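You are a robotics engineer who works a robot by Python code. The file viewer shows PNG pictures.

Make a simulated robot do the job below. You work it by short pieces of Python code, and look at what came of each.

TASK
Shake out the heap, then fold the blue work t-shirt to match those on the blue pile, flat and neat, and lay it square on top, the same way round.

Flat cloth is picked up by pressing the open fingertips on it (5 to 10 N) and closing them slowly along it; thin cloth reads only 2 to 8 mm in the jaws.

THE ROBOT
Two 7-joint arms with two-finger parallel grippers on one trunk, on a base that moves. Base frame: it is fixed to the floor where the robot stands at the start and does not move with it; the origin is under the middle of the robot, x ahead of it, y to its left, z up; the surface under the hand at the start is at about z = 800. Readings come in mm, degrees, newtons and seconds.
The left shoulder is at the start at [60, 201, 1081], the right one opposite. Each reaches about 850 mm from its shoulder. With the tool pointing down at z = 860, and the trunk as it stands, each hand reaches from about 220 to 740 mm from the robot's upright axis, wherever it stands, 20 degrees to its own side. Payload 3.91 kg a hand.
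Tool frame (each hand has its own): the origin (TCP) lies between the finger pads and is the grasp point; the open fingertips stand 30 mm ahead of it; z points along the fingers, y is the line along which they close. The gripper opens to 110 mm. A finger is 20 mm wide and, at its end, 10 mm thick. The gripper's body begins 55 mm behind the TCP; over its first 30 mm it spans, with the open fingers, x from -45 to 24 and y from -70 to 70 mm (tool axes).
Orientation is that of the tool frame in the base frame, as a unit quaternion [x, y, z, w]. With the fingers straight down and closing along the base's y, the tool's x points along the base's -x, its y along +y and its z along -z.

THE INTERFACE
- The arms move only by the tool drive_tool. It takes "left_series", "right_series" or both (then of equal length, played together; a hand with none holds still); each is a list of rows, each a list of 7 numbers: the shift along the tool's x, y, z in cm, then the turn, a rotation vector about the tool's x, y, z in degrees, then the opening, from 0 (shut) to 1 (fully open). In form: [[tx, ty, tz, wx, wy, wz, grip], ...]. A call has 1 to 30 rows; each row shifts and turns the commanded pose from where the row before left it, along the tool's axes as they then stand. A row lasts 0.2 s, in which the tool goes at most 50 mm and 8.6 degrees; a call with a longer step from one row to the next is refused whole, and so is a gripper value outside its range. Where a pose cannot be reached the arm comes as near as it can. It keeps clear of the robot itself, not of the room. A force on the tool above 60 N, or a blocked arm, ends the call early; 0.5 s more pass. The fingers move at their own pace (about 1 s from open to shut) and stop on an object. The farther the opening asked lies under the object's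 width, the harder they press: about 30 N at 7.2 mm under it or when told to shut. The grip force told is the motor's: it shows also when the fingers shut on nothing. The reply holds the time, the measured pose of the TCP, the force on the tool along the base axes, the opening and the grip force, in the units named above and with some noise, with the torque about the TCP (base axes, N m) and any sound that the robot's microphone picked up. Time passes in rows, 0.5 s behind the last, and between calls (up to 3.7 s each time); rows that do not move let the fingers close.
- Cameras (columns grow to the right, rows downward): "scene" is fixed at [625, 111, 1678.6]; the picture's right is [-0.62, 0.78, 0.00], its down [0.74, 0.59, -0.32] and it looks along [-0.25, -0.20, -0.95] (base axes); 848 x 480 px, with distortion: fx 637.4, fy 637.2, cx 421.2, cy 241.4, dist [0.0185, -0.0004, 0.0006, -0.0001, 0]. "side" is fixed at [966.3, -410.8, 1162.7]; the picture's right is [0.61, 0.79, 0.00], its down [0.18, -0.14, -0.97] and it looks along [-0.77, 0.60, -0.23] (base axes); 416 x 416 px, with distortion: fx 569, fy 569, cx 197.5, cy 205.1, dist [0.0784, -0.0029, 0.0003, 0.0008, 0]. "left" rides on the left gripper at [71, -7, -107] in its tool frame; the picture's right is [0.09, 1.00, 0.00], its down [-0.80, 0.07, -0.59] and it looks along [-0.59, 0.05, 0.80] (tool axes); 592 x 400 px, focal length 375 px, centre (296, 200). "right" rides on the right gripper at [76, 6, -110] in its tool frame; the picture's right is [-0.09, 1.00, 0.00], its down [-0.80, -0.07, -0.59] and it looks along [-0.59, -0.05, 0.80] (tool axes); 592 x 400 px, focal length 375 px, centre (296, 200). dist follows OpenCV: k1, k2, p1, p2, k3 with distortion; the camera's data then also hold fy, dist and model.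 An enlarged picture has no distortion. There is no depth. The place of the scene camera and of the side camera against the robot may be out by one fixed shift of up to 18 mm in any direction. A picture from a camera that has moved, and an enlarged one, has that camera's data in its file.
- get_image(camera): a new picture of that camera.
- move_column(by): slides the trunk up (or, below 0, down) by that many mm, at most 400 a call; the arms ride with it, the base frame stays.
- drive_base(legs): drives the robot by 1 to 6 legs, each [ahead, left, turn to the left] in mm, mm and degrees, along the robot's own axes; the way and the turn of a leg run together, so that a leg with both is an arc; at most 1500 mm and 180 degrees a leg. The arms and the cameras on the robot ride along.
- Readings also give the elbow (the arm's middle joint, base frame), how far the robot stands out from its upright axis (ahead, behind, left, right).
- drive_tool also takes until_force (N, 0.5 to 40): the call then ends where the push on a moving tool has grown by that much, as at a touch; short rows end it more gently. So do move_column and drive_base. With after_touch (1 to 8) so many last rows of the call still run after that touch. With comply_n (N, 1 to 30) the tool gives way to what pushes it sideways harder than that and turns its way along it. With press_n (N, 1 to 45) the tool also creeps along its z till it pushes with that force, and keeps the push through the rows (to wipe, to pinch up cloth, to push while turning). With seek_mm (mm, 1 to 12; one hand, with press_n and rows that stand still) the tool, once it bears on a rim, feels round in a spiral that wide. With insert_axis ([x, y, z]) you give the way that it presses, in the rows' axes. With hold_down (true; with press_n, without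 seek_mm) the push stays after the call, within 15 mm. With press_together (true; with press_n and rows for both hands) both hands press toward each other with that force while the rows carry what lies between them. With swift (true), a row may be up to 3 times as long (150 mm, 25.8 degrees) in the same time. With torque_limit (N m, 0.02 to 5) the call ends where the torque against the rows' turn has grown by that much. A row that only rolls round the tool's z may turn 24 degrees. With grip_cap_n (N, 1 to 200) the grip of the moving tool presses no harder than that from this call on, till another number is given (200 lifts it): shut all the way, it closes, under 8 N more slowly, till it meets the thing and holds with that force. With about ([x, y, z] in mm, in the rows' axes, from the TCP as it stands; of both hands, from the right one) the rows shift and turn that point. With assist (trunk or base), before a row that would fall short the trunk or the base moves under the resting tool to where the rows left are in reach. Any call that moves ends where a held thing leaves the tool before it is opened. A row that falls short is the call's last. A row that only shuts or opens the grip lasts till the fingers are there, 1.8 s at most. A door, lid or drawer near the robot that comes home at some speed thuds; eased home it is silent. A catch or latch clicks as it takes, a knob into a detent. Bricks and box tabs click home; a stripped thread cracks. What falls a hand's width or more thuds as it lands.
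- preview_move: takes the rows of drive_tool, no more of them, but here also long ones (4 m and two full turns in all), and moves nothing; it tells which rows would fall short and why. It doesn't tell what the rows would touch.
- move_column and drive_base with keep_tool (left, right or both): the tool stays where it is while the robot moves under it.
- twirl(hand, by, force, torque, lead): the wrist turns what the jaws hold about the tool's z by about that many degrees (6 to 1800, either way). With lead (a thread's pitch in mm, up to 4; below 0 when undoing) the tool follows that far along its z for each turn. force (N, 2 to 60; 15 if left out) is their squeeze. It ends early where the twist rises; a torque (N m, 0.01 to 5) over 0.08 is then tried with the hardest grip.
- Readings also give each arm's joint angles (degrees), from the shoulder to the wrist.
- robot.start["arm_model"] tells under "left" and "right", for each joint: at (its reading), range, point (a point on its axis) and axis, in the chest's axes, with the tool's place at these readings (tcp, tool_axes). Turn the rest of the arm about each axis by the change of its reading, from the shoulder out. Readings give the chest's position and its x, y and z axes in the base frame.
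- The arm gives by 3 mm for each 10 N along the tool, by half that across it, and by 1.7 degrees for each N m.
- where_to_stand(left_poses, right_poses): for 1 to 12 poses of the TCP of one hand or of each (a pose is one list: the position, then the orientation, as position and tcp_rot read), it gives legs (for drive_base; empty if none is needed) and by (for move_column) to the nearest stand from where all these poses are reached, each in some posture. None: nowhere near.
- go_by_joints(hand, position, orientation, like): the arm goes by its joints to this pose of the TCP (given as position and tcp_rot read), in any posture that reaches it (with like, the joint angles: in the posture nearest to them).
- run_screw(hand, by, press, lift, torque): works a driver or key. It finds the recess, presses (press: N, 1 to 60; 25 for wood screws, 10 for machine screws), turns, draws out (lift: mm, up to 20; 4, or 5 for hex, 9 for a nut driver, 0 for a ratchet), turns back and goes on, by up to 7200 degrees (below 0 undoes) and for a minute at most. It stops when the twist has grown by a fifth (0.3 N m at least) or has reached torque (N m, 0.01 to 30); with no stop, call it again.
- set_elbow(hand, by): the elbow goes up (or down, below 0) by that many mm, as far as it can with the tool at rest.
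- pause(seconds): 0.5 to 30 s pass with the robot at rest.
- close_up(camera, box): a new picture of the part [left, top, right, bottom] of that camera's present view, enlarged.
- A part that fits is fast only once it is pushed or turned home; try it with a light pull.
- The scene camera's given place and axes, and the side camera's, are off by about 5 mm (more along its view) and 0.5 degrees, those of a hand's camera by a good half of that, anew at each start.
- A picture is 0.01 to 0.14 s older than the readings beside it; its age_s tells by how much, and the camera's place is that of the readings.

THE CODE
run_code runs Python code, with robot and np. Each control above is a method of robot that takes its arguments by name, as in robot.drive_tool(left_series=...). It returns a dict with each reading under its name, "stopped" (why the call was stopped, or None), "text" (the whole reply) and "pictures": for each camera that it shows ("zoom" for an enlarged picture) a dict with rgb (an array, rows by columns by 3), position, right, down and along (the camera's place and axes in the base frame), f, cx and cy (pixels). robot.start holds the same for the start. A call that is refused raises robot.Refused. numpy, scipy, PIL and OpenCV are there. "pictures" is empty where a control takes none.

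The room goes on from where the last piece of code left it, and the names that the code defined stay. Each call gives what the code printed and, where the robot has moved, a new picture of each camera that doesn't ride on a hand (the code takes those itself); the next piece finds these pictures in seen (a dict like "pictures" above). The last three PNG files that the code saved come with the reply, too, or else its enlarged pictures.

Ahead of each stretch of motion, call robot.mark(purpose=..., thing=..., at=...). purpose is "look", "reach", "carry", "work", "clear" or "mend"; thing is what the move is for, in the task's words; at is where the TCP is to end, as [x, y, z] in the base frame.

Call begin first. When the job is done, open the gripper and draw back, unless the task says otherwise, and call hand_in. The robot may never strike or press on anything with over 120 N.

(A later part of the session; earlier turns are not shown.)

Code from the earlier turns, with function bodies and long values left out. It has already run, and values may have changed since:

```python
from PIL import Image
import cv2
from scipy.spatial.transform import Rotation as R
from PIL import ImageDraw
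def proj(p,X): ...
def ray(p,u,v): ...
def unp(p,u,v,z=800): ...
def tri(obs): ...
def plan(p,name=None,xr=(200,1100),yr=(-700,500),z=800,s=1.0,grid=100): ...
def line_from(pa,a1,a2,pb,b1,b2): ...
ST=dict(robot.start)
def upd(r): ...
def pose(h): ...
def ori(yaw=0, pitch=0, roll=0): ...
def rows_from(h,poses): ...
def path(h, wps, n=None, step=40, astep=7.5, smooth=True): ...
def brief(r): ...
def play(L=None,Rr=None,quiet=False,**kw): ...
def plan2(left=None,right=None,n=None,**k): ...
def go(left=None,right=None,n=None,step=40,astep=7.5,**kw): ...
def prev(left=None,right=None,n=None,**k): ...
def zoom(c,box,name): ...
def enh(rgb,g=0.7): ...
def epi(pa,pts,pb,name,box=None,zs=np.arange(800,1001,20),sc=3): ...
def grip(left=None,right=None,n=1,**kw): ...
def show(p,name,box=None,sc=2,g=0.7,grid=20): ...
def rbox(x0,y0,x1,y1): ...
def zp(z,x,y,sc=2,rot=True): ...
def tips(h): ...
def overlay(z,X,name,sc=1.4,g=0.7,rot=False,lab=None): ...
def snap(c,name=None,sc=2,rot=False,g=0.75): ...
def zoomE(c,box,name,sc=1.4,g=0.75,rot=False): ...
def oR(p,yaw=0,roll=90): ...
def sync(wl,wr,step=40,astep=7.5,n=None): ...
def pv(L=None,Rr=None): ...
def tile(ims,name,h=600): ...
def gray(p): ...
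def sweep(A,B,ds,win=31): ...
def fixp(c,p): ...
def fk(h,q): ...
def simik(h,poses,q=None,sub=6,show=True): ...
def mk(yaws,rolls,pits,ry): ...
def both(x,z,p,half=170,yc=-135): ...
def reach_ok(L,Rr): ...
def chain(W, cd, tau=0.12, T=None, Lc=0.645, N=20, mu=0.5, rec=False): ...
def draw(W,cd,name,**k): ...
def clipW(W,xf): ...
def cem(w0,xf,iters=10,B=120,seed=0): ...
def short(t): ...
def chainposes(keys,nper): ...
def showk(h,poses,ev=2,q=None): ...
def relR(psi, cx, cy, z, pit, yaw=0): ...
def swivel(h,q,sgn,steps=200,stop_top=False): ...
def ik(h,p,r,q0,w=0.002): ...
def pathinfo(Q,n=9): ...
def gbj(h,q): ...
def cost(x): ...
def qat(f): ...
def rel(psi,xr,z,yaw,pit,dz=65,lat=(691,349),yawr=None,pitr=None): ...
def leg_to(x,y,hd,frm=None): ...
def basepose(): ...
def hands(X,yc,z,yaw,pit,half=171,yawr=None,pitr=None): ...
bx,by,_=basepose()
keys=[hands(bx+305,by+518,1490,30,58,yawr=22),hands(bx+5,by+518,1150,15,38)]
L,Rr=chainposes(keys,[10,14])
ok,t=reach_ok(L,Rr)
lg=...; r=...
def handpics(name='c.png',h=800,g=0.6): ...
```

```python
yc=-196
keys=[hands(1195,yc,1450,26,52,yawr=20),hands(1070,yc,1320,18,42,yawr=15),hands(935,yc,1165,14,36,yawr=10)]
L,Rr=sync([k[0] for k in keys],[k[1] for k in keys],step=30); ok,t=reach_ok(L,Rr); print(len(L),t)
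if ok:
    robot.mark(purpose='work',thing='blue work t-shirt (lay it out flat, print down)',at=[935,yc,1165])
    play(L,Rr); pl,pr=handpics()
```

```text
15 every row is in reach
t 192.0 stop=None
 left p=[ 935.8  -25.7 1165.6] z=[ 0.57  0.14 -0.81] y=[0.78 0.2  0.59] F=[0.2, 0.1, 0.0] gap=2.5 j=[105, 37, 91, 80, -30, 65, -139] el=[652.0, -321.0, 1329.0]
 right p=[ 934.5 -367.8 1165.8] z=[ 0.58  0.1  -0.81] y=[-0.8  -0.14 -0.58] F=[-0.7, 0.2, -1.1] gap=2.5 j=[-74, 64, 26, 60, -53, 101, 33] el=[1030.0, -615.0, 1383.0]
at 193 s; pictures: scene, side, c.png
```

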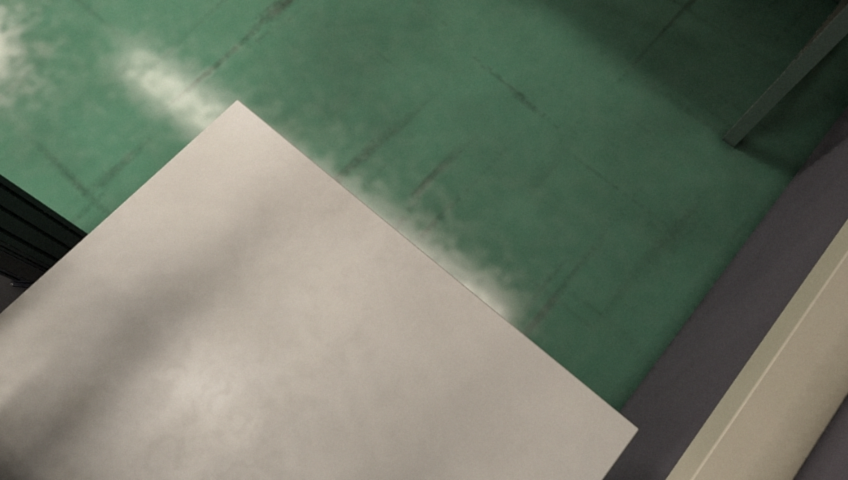

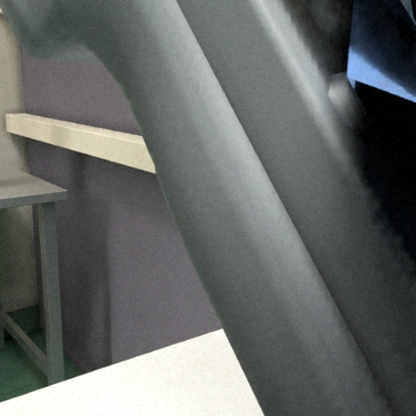

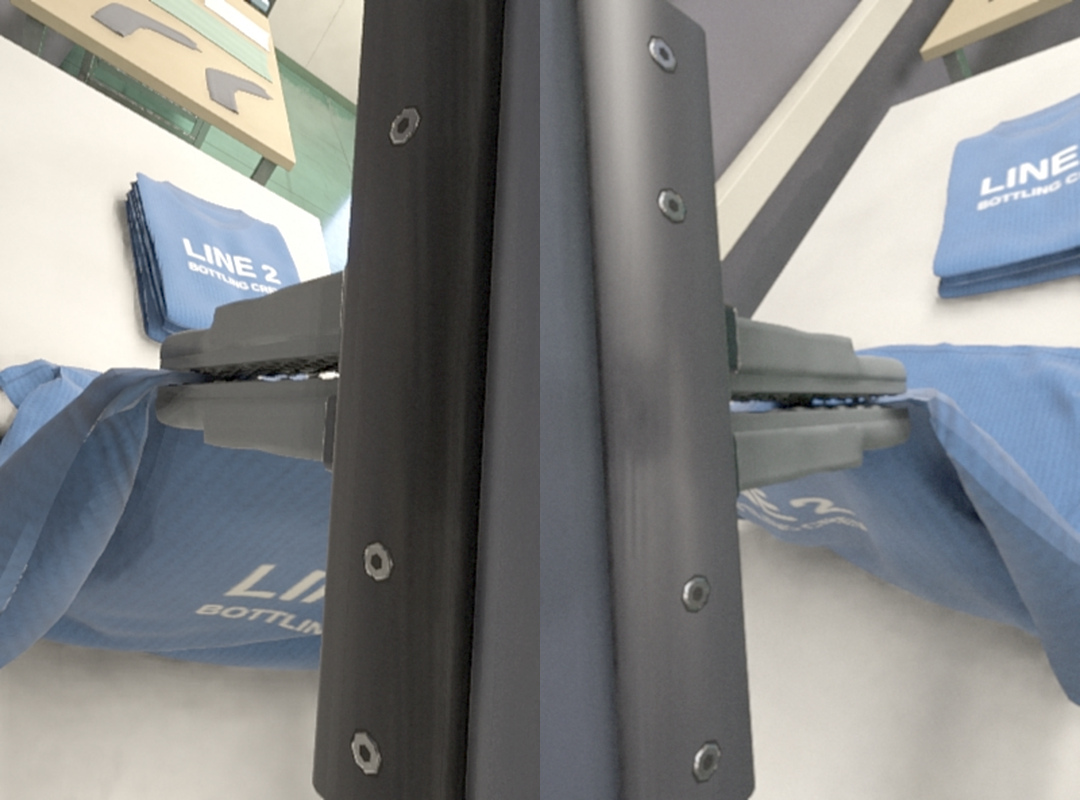

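```python
z=zoomE('left',[220,0,400,122],None); Image.fromarray(np.rot90(enh(z['rgb'],0.8),1)).resize((600,888),Image.LANCZOS).save('a.png')
pl=snap('left'); pr=snap('right')
a=plan(pl,None,xr=(850,1450),yr=(-550,250)); b=plan(pr,None,xr=(850,1450),yr=(-550,250)); 
plan(pl,'b.png',xr=(850,1450),yr=(-550,250),z=803); plan(pr,'c.png',xr=(850,1450),yr=(-550,250),z=803)
```

```text
at 196 s; pictures: a.png, b.png, c.png
```

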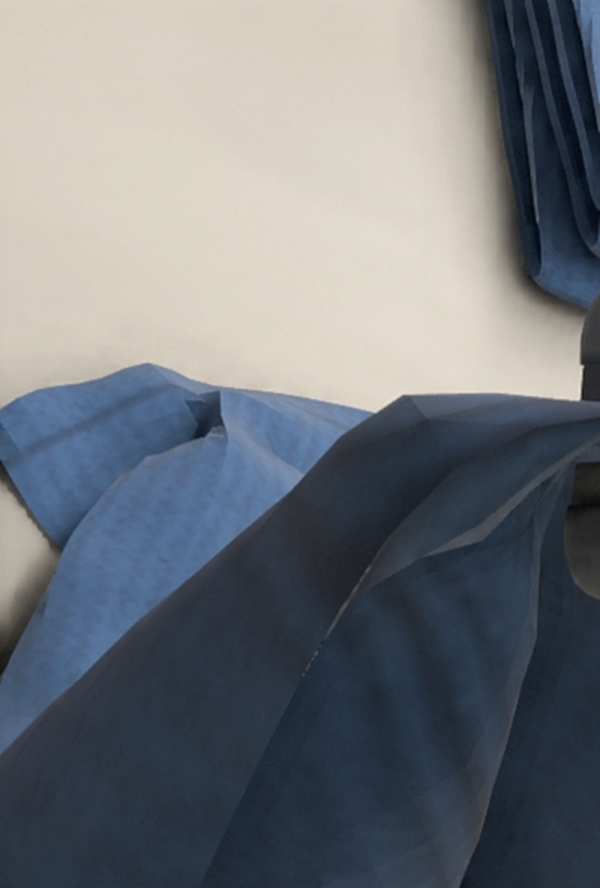

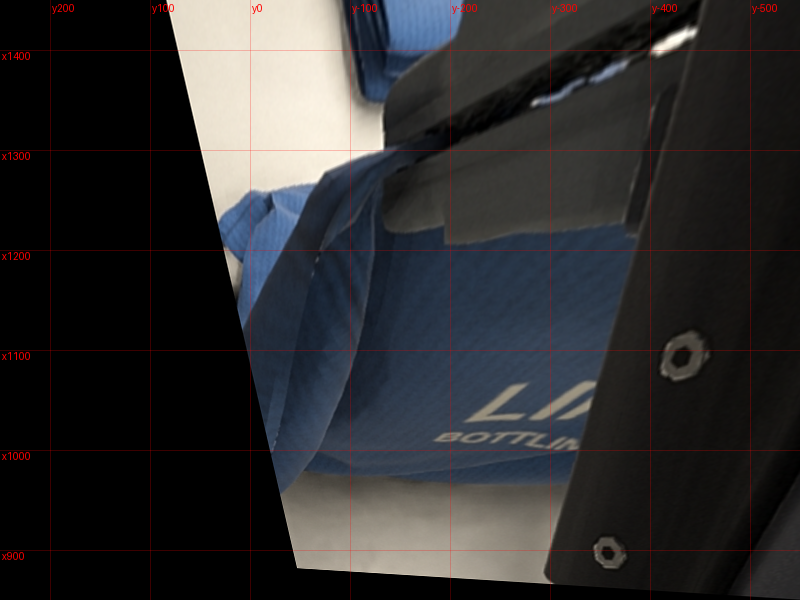

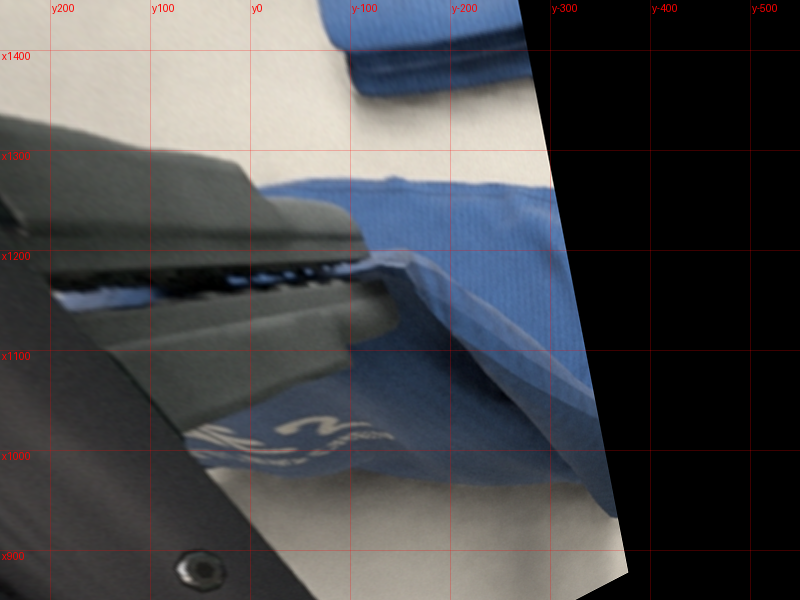

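```python
bx,by,_=basepose()
for xr,dy in((430,28),(400,28),(370,28)):
    keys=[hands(bx+xr,yc+dy,1165,14,36,yawr=10),hands(bx+xr-110,yc+dy,1000,12,38,yawr=6),hands(bx+xr-230,yc+dy,850,8,42,yawr=3)]
    L,Rr=chainposes(keys,[12,8,8]); ok,t=reach_ok(L,Rr); print(xr,'OK' if ok else short(t))
ax=np.array([bx,by,0]); o=showk('left',L,ev=4); o=showk('right',Rr,ev=4)
```

```text
430 OK
400 OK
370 OK
[  81   37   78   76  -36   61 -126] el [-205  448 1326] tcp [ 133  697 1165]
[  56   44   67   63  -45   61 -116] el [-114  491 1307] tcp [ 251  707 1165]
[  31   55   59   38  -52   68 -115] el [  10  501 1274] tcp [ 370  716 1165]
[  48   55   61   59  -51   54 -116] el [ -66  517 1256] tcp [ 315  716 1082]
[  60   58   62   70  -52   44 -121] el [-119  523 1224] tcp [ 260  716 1000]
[  71   65   64   74  -52   39 -132] el [-171  519 1176] tcp [200 716 925]
[  80   75   66   73  -52   38 -147] el [-213  503 1114] tcp [140 716 850]
[-60  56  24  73 -57  92  27] el [ 182   83 1406] tcp [ 132  355 1166]
[-48  51  21  76 -61  85  18] el [ 242   63 1410] tcp [ 251  365 1165]
[-37  51  19  72 -64  78   5] el [ 290   52 1399] tcp [ 370  374 1165]
[-42  57  17  80 -67  74  22] el [ 270   87 1381] tcp [ 315  374 1082]
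[-47  67  15  81 -69  72  36] el [ 238  131 1345] tcp [ 260  374 1000]
[-54  79  14  77 -70  72  47] el [ 190  171 1295] tcp [200 374 925]
[-61  93  14  67 -69  74  54] el [ 135  196 1227] tcp [140 374 850]
at 196 s; pictures: scene, side
```

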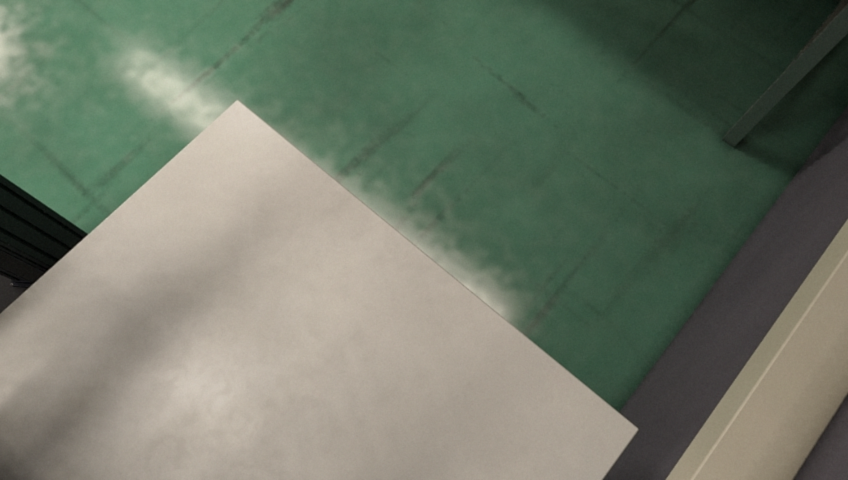

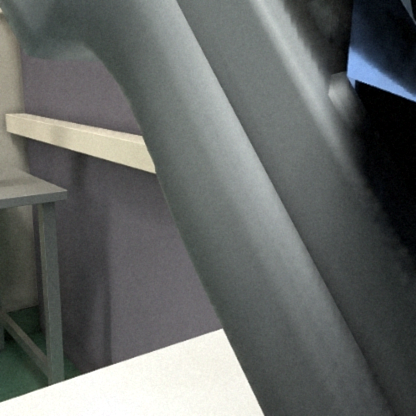

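```python
robot.mark(purpose='work',thing='blue work t-shirt (lay it out flat, print down)',at=[735,yc,1165])
r=upd(robot.drive_base(legs=[leg_to(724,-712,35.1)])); print(r['stopped'],basepose())
r=upd(robot.drive_base(legs=[leg_to(365,-745,35.1)],keep_tool='both')); brief(r); print(basepose())
pl,pr=handpics()
```

```text
None (724.0, -710.5, np.float64(35.08073871725357))
t 206.4 stop=None
 left p=[ 736.3  -20.6 1165. ] z=[ 0.57  0.14 -0.81] y=[0.79 0.19 0.59] F=[0.4, 0.1, -0.5] gap=2.5 j=[30, 56, 57, 36, -50, 68, -117] el=[381.0, -248.0, 1276.0]
 right p=[ 735.8 -363.4 1165.7] z=[ 0.58  0.11 -0.81] y=[-0.8  -0.14 -0.59] F=[-0.4, 0.3, -0.9] gap=2.5 j=[-38, 51, 19, 70, -64, 78, 5] el=[654.0, -691.0, 1398.0]
(366.3, -744.3, np.float64(35.26192483251851))
at 207 s; pictures: scene, side, c.png
```

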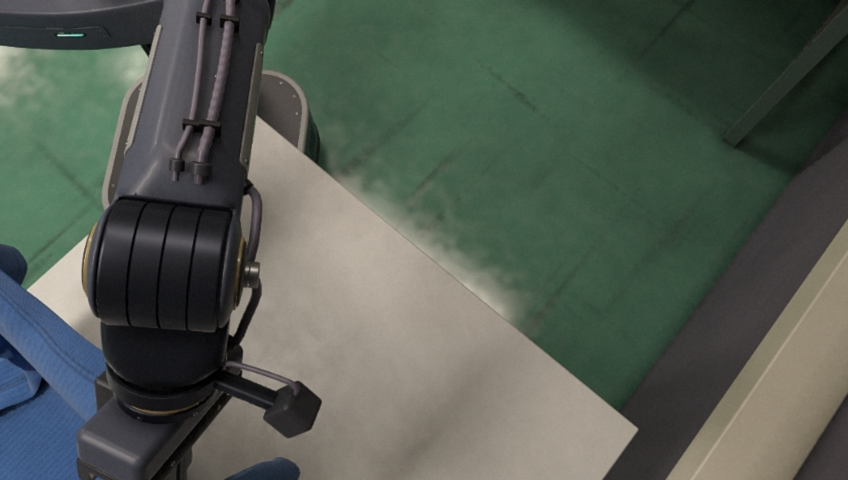

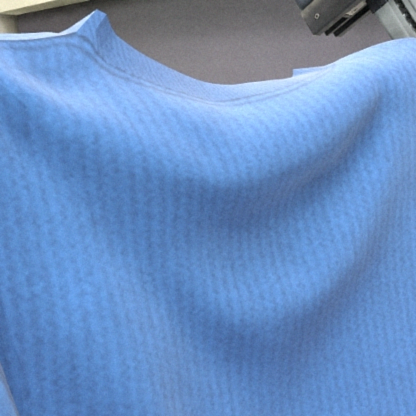

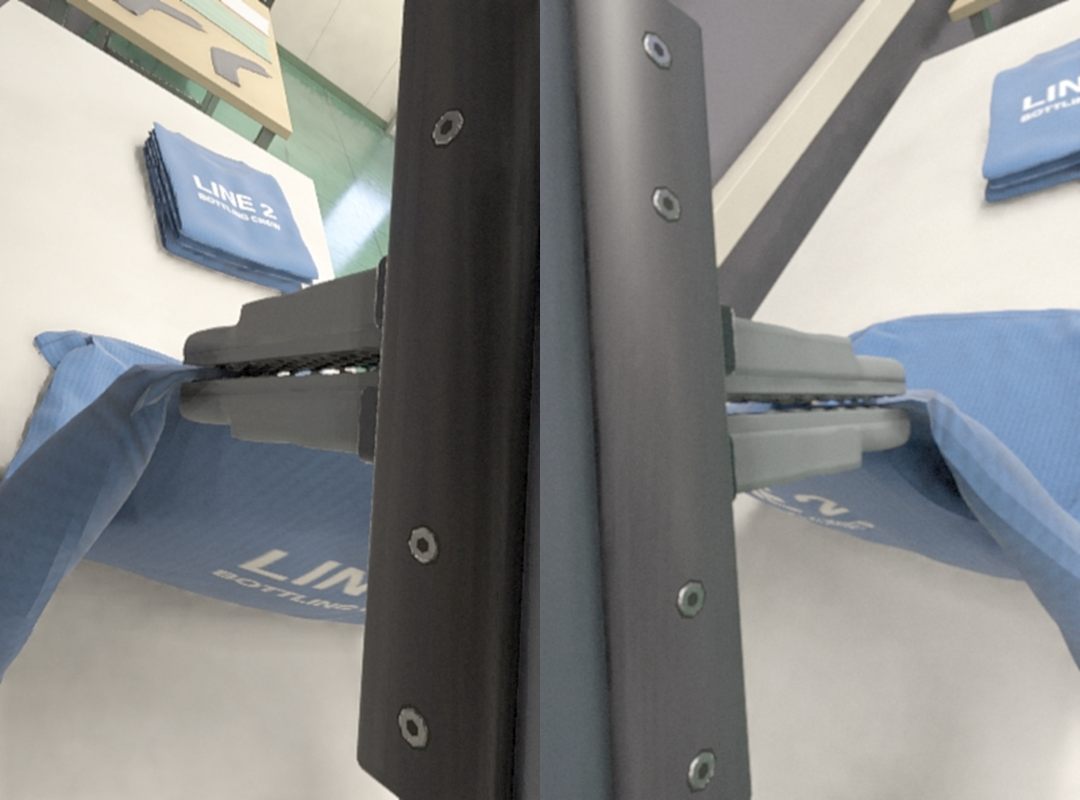

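```python
yc=-192
keys=[hands(620,yc,1005,10,38,half=173,yawr=5),hands(500,yc,852,5,44,half=175,yawr=0)]
L,Rr=sync([k[0] for k in keys],[k[1] for k in keys],step=28); ok,t=reach_ok(L,Rr); print(len(L),t)
if ok:
    robot.mark(purpose='work',thing='blue work t-shirt (lay it out flat, print down)',at=[500,yc,852])
    play(L,Rr); pl,pr=handpics()
```

```text
15 every row is in reach
t 210.1 stop=None
 left p=[499.8 -18.1 851.6] z=[ 0.69  0.06 -0.72] y=[0.72 0.07 0.69] F=[0.0, 0.4, 0.1] gap=2.5 j=[80, 76, 67, 69, -46, 42, -156] el=[155.0, -244.0, 1110.0]
 right p=[ 500.  -366.4  851.5] z=[ 0.7  -0.   -0.72] y=[-0.72  0.   -0.7 ] F=[-0.4, 0.5, -0.7] gap=2.5 j=[-63, 95, 12, 63, -66, 77, 54] el=[485.0, -551.0, 1219.0]
at 211 s; pictures: scene, side, c.png
```

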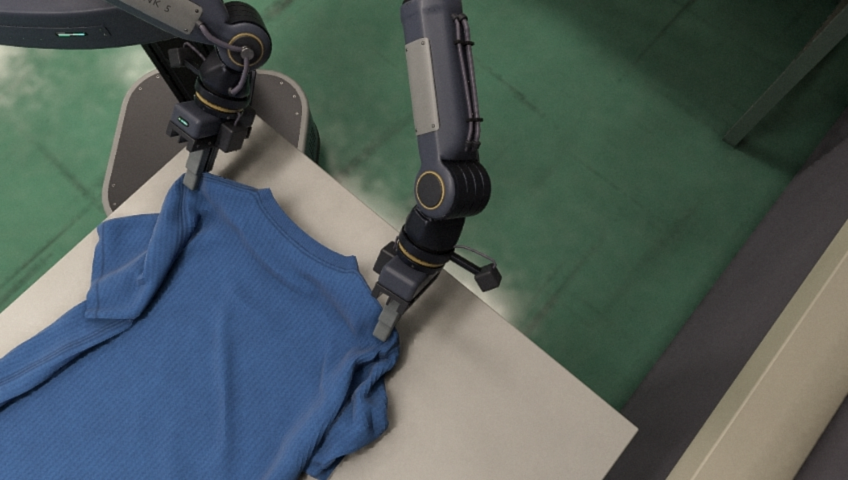

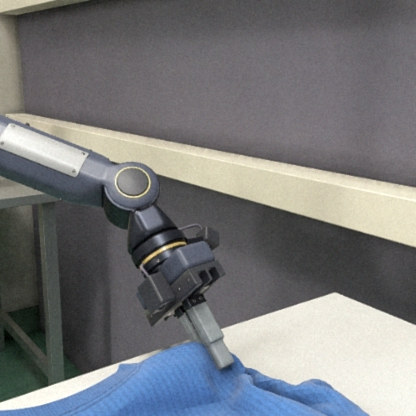

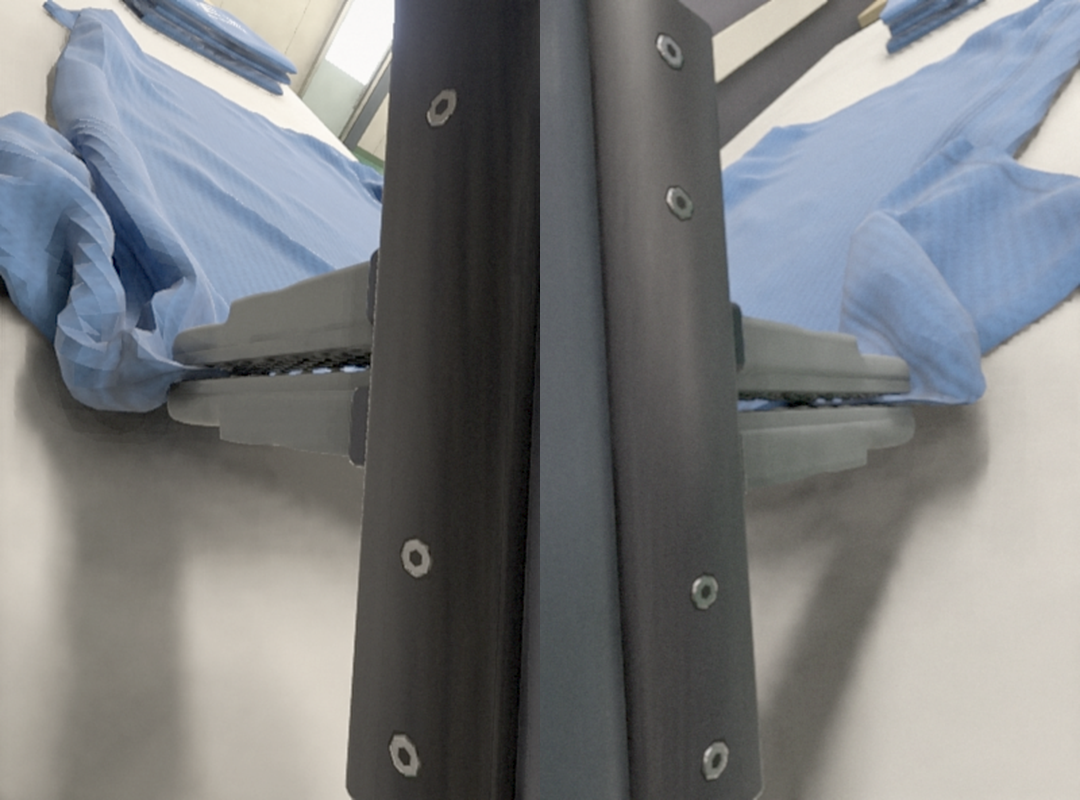

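```python
S=snap('scene'); plan(S,'a.png',xr=(400,1000),yr=(-550,200),z=806,s=1.5,grid=50)
z=zoomE('scene',[270,290,430,480],'b.png',g=0.55)
z=zoomE('scene',[0,160,260,420],'c.png',g=0.55)
```

```text
at 211 s; pictures: a.png, b.png, c.png
```

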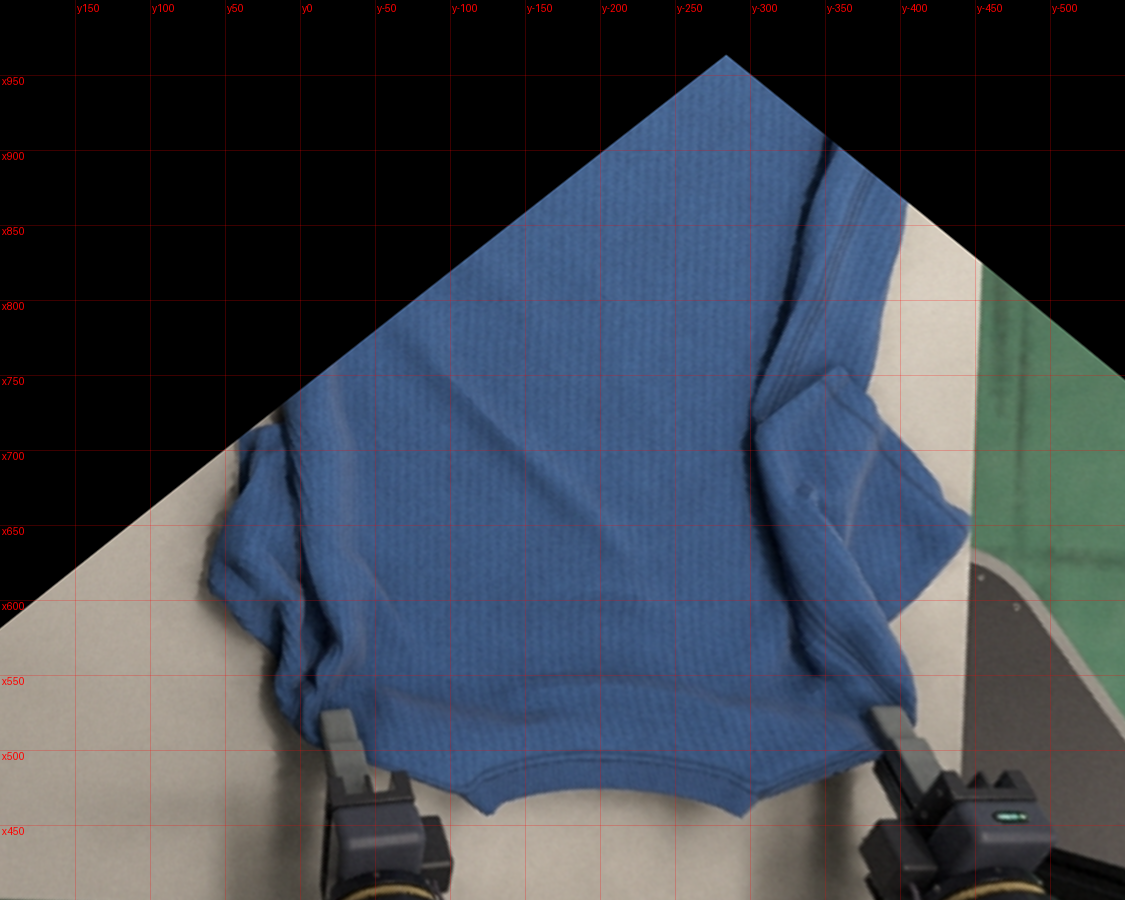

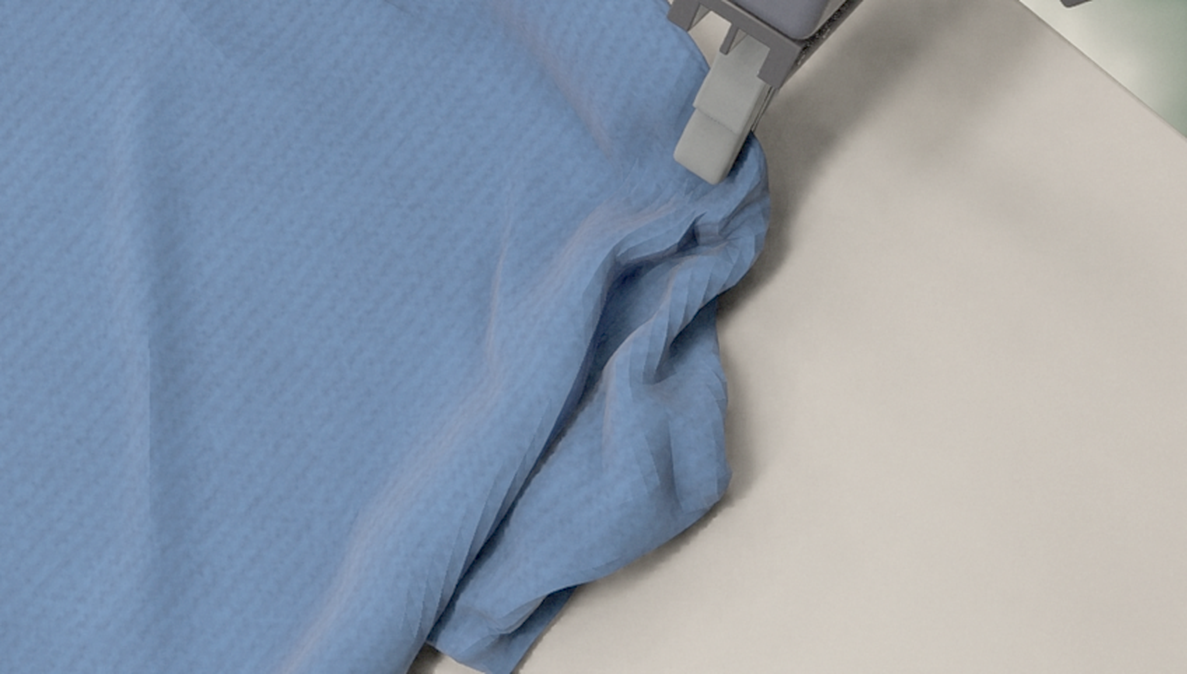

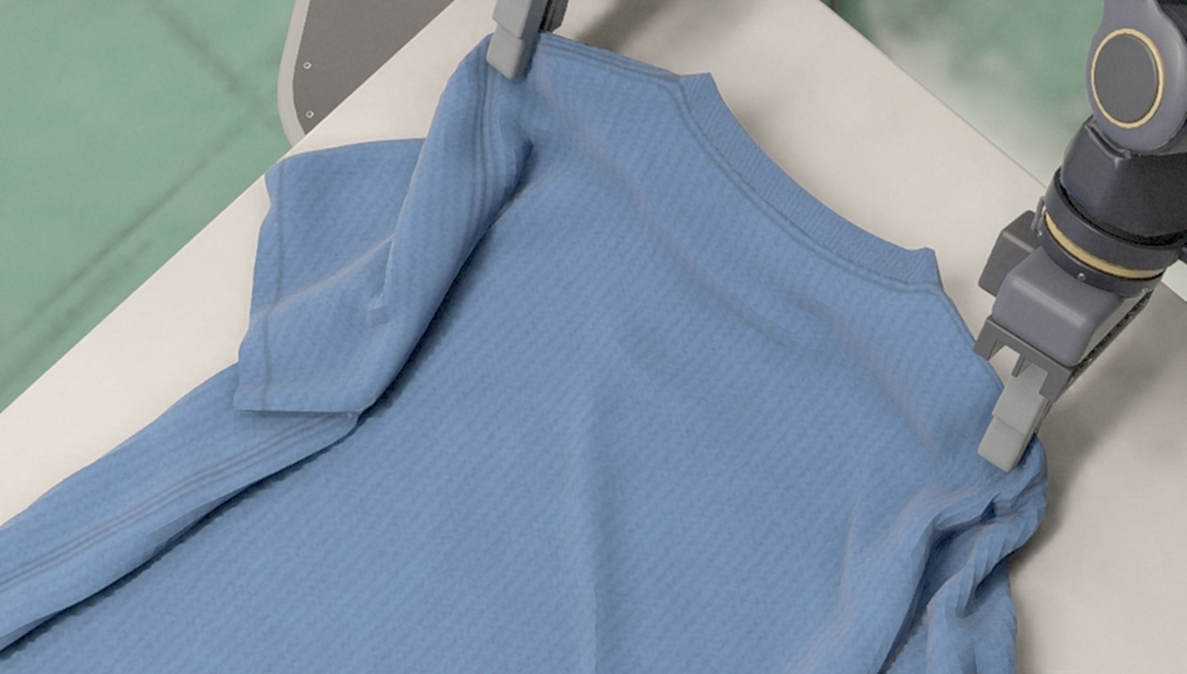

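```python
robot.mark(purpose='clear',thing='blue work t-shirt (let go of the shoulders)',at=[440,yc,930])
k=hands(497,yc,843,5,46,half=177,yawr=0)
L,Rr=sync([k[0]],[k[1]]); play(L,Rr,quiet=True); grip(left=0.2,right=0.2)
wl=[(k[0][0]+[-45,0,6],k[0][1],0.2),(k[0][0]+[-60,0,90],k[0][1],0.3)]; wr=[(k[1][0]+[-40,0,10],k[1][1],0.2),(k[1][0]+[-45,10,90],k[1][1],0.3)]
L,Rr=sync(wl,wr,step=25); ok,t=reach_ok(L,Rr); print(t)
if ok: play(L,Rr)
```

```text
t 213.1 stop=None
 left p=[496.7 -14.3 842.7] z=[ 0.72  0.06 -0.69] y=[0.69 0.06 0.72] F=[0.5, 0.2, 0.1] gap=21.6 j=[80, 79, 68, 66, -45, 43, -160] el=[153.0, -247.0, 1094.0]
 right p=[ 499.1 -367.2  848.8] z=[ 0.7  -0.   -0.71] y=[-0.71 -0.   -0.7 ] F=[-0.3, 0.2, -0.7] gap=21.6 j=[-64, 96, 12, 62, -66, 78, 54] el=[482.0, -550.0, 1216.0]
right hand would fall short: row 1, 2, 3 (row 1: the arm would meet the robot's body; short by 20.0 mm and 1.0 degrees; another posture of the arm reaches the last pose; with assist the robot looks for a place from which the rows are in reach)
at 213 s; pictures: scene, side
```

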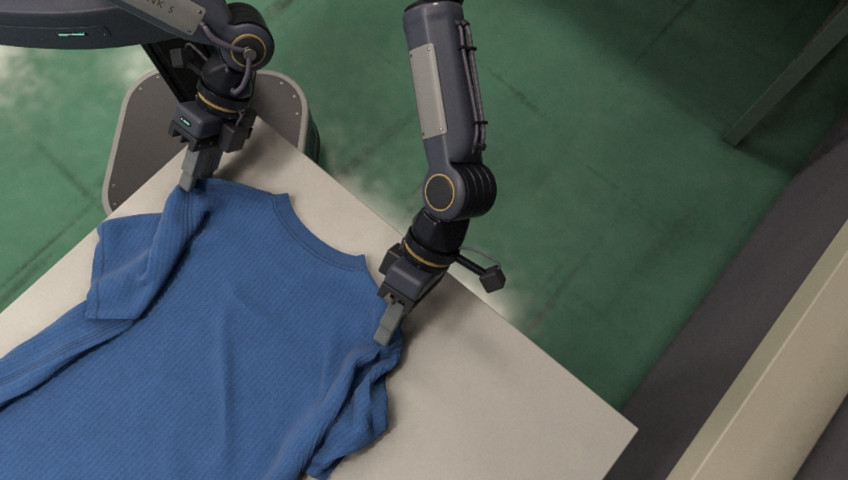

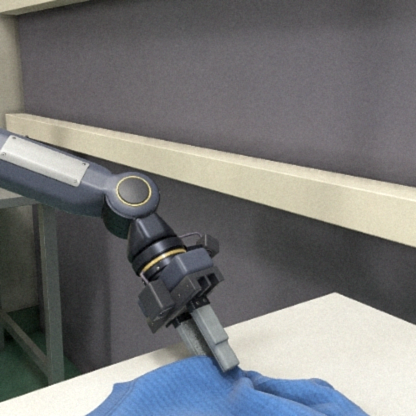

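```python
wl=[([455,-15,850],oR(42,5,-90),0.2),([445,-15,900],oR(35,5,-85),0.3),([470,-30,1020],oR(20,5,-60),0.6)]
wr=[([470,-365,858],oR(24,0,90),0.2),([468,-362,905],oR(18,0,88),0.3),([510,-370,1020],oR(12,0,85),0.6)]
L,Rr=sync(wl,wr,step=28); ok,t=reach_ok(L,Rr); print(t)
if ok: play(L,Rr)
```

```text
every row is in reach
t 215.5 stop=None
 left p=[ 470.1  -31.  1021. ] z=[ 0.34  0.04 -0.94] y=[0.76 0.57 0.3 ] F=[-0.1, 0.4, 0.0] gap=65.5 j=[70, 44, 56, 73, -41, 61, -108] el=[195.0, -264.0, 1295.0]
 right p=[ 509.9 -370.6 1020.3] z=[ 0.21  0.   -0.98] y=[-0.97  0.09 -0.21] F=[-0.5, -0.4, -0.1] gap=65.5 j=[-44, 67, 31, 76, -52, 74, 41] el=[620.0, -618.0, 1341.0]
at 215 s; pictures: scene, side
```

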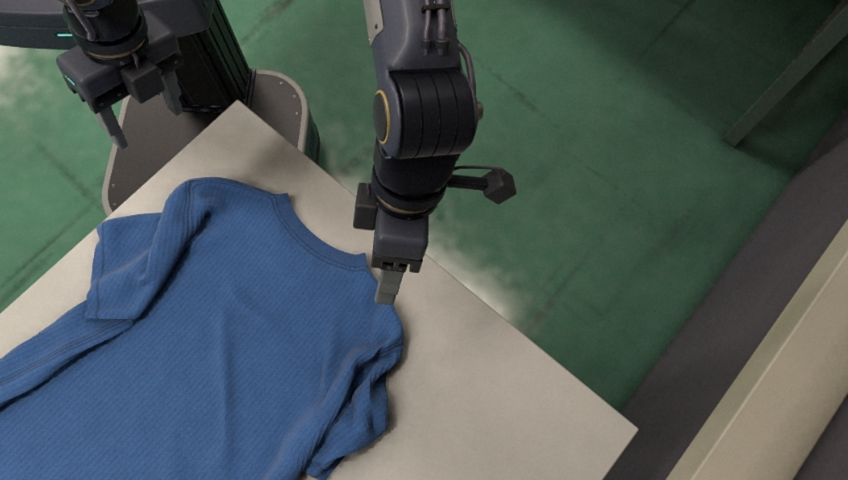

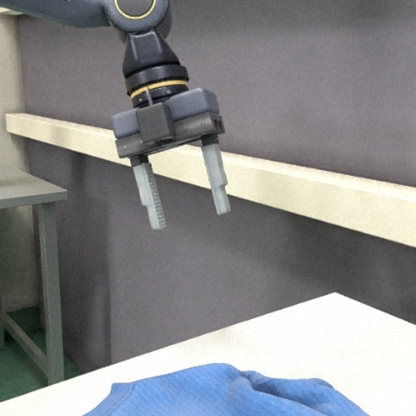

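```python
robot.mark(purpose='reach',thing='blue work t-shirt (near sleeve and hem corner)',at=[680,-420,1250])
r=upd(robot.drive_base(legs=[leg_to(900,-712,90)])); print(r['stopped'],basepose())
ax=np.array([*basepose()[:2],0])
wl=[([680,-400,1290],ori(90,0),0.6)]; wr=[([1100,-400,1290],ori(90,0),0.6)]
L,Rr=sync(wl,wr,step=42); ok,t=reach_ok(L,Rr); print(len(L),t); showk('left',L,ev=4); showk('right',Rr,ev=4)
```

```text
None (894.0, -706.9, np.float64(90.56148066482085))
13 every row is in reach
[ 71  20  56  96 -32  57 -70] el [-412   92 1405] tcp [-430  435 1104]
[ 68  -4  58 103 -16  67 -41] el [-299   48 1467] tcp [-334  378 1187]
[ 67 -23  62  99   0  88 -14] el [-196    6 1477] tcp [-238  321 1269]
[-31  42  34  98 -42  74  49] el [ 175  257 1418] tcp [ -92  324 1103]
[-14  16  37 107 -27  79  41] el [ 290  151 1457] tcp [  40  316 1186]
[  1  -5  28 101 -16  92  24] el [ 316   31 1461] tcp [ 173  309 1269]
at 219 s; pictures: scene, side
```

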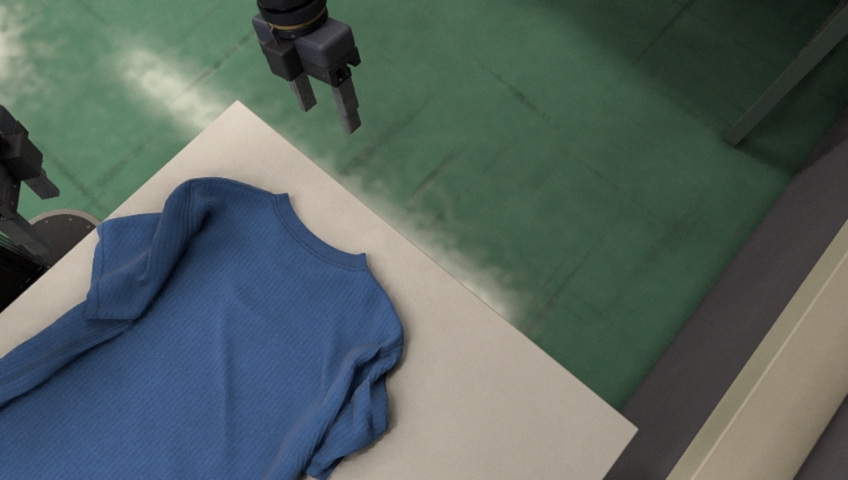

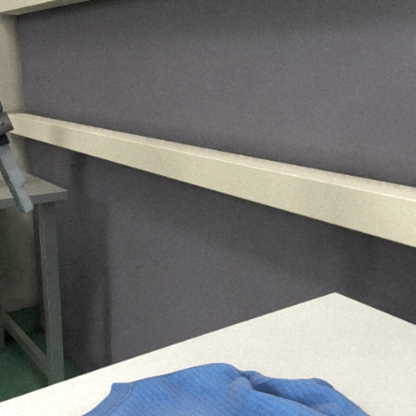

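```python
wl=[([690,-370,1230],ori(85,6),0.9)]; wr=[([1090,-400,1290],ori(90,-5),0.9)]
L,Rr=sync(wl,wr,step=42); ok,t=reach_ok(L,Rr); print(len(L),t)
if ok: play(L,Rr)
pl=snap('left'); pr=snap('right'); S=snap('scene')
def planR(p,name,xr=(420,1320),yr=(-520,160),z=805,s=1.3,grid=50,g=0.75):
    # plan view as the robot sees it from the long side: x to the right, y up
    xs=np.arange(xr[0],xr[1],1/s); ys=np.arange(yr[1],yr[0],-1/s); X,Y=np.meshgrid(xs,ys)
    uv=proj(p,np.stack([X,Y,np.full_like(X,z)],-1)).astype(np.float32)
    im=cv2.remap(np.ascontiguousarray(enh(p['rgb'],g)),uv[...,0],uv[...,1],cv2.INTER_CUBIC)
    I=Image.fromarray(im); D=ImageDraw.Draw(I,'RGBA')
    if grid:
        for x in range(int(np.ceil(xr[0]/grid))*grid,xr[1],grid): D.line([((x-xr[0])*s,0),((x-xr[0])*s,I.size[1])],fill=(255,0,0,60)); D.text(((x-xr[0])*s+2,2),'%d'%x,fill=(255,0,0,255))
        for y in range(int(np.ceil(yr[0]/grid))*grid,yr[1],grid): D.line([(0,(yr[1]-y)*s),(I.size[0],(yr[1]-y)*s)],fill=(255,0,0,60)); D.text((2,(yr[1]-y)*s),'%d'%y,fill=(255,0,0,255))
    if name: I.save(name)
    return I
planR(pl,'a.png'); planR(pr,'b.png'); planR(S,'c.png')
```

```text
12 every row is in reach
t 222.5 stop=None
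 left p=[ 691.1 -371.1 1230.2] z=[ 0.01  0.1  -0.99] y=[-1.    0.09 -0.  ] F=[-0.4, 0.4, -0.2] gap=98.6 j=[62, -19, 66, 107, -2, 76, -3] el=[675.1, -702.0, 1477.0]
 right p=[1091.3 -400.2 1289.9] z=[-0.   -0.09 -1.  ] y=[-1.  0.  0.] F=[-0.2, -0.3, 0.0] gap=102.5 j=[1, -4, 24, 95, -15, 101, 23] el=[1213.0, -669.0, 1460.0]
at 223 s; pictures: scene, side, a.png, b.png, c.png
```

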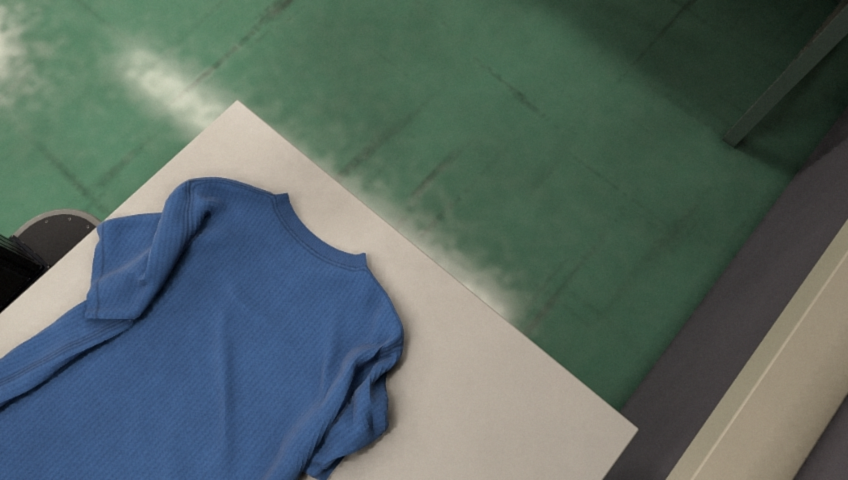

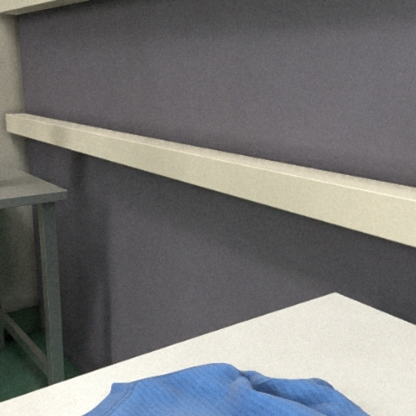

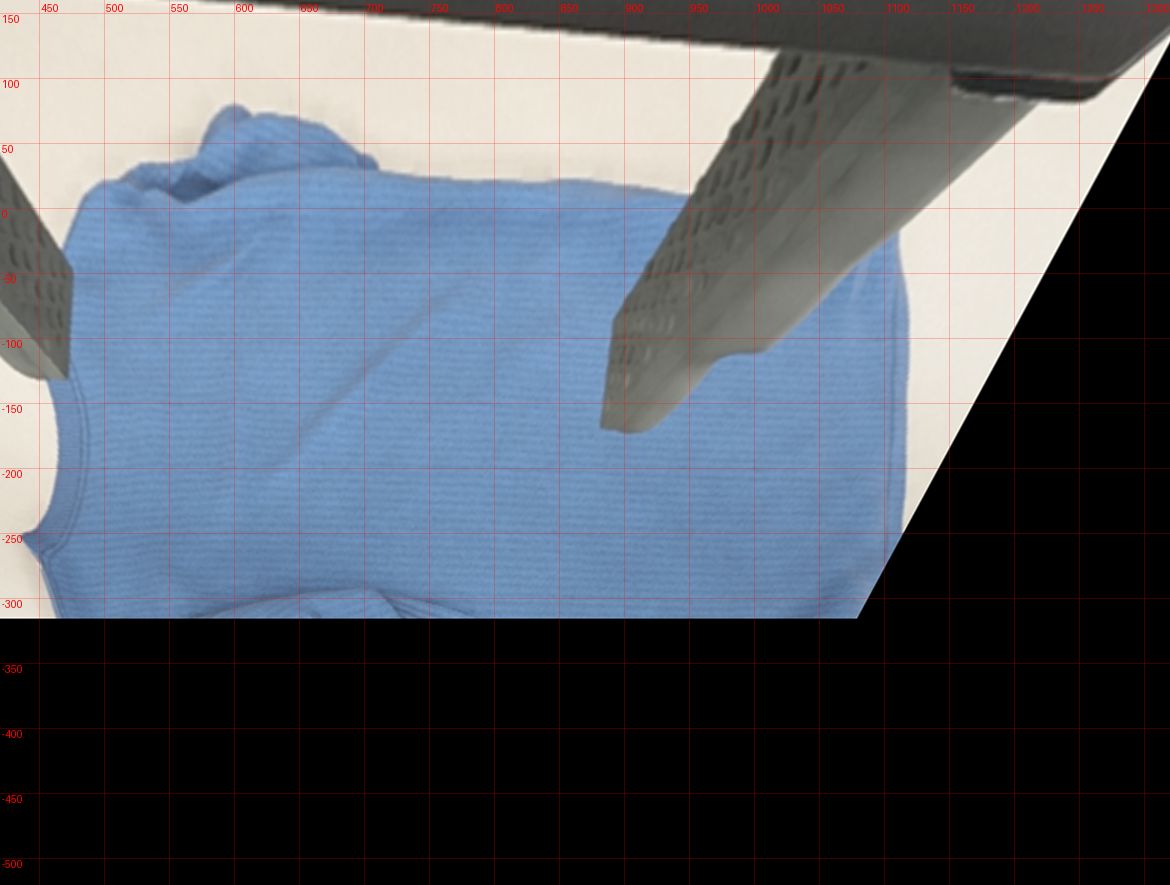

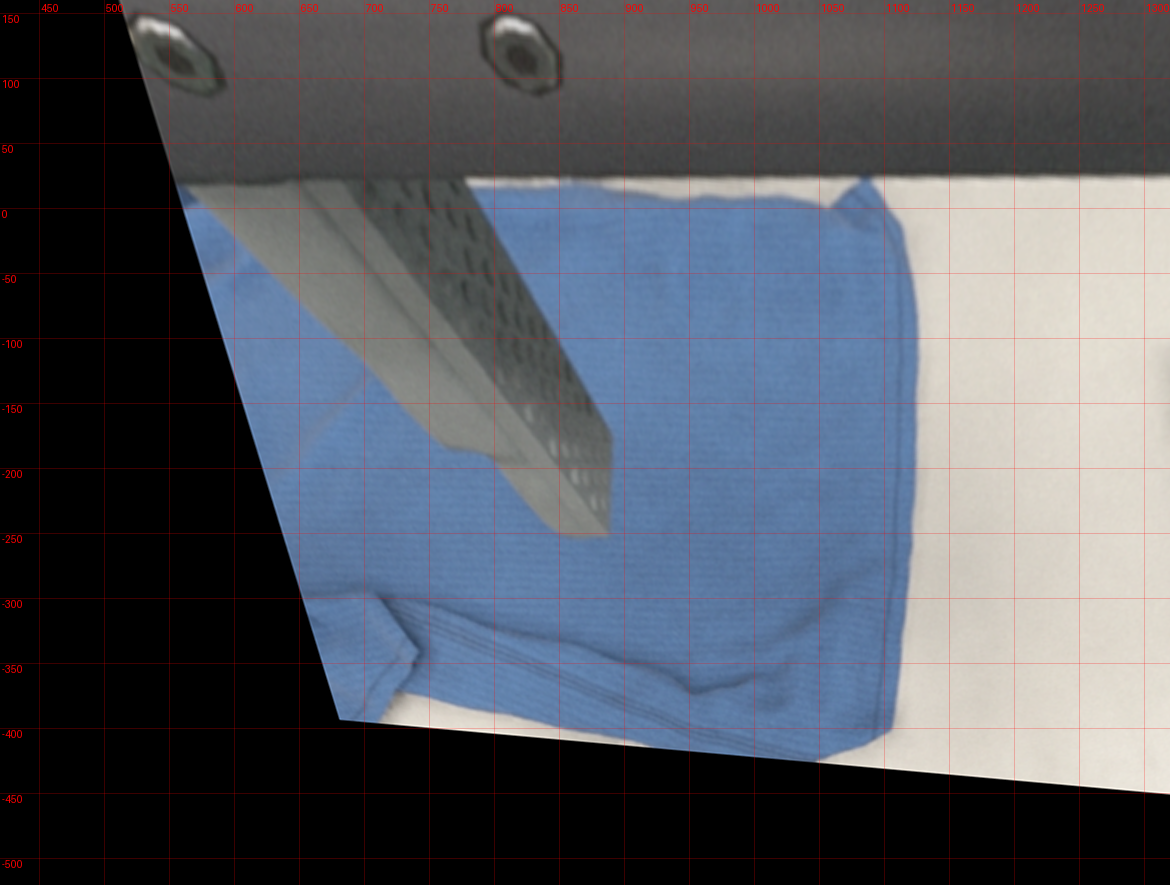

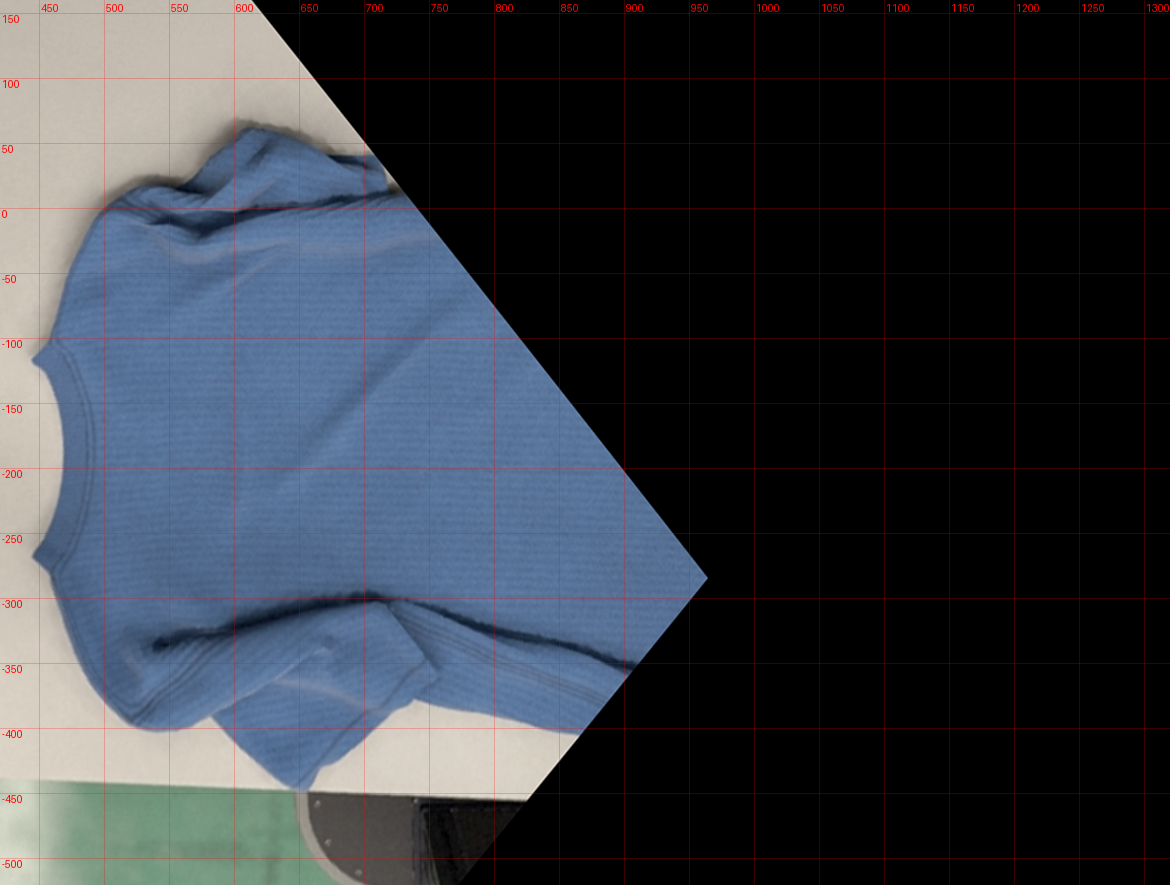

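```python
def zoomAt(c,X,w,name,sc=2,g=0.7,rot=None):
    p=snap(c); u,v=proj(p,np.array(X,float)); H,W=p['rgb'].shape[:2]; h=w*H/W
    u=np.clip(u,w/2,W-w/2); v=np.clip(v,h/2,H-h/2)
    if rot is None: rot=c in('left','right')
    return zoomE(c,[u-w/2,v-h/2,u+w/2,v+h/2],name,sc=sc if c!='scene' else 1.4,g=g,rot=rot)
zn=zoomAt('right',[1060,-390,805],130,'a.png')
zf=zoomAt('right',[1070,0,805],100,'b.png')
zc=zoomAt('left',[630,30,815],150,'c.png')
```

```text
at 223 s; pictures: a.png, b.png, c.png
```

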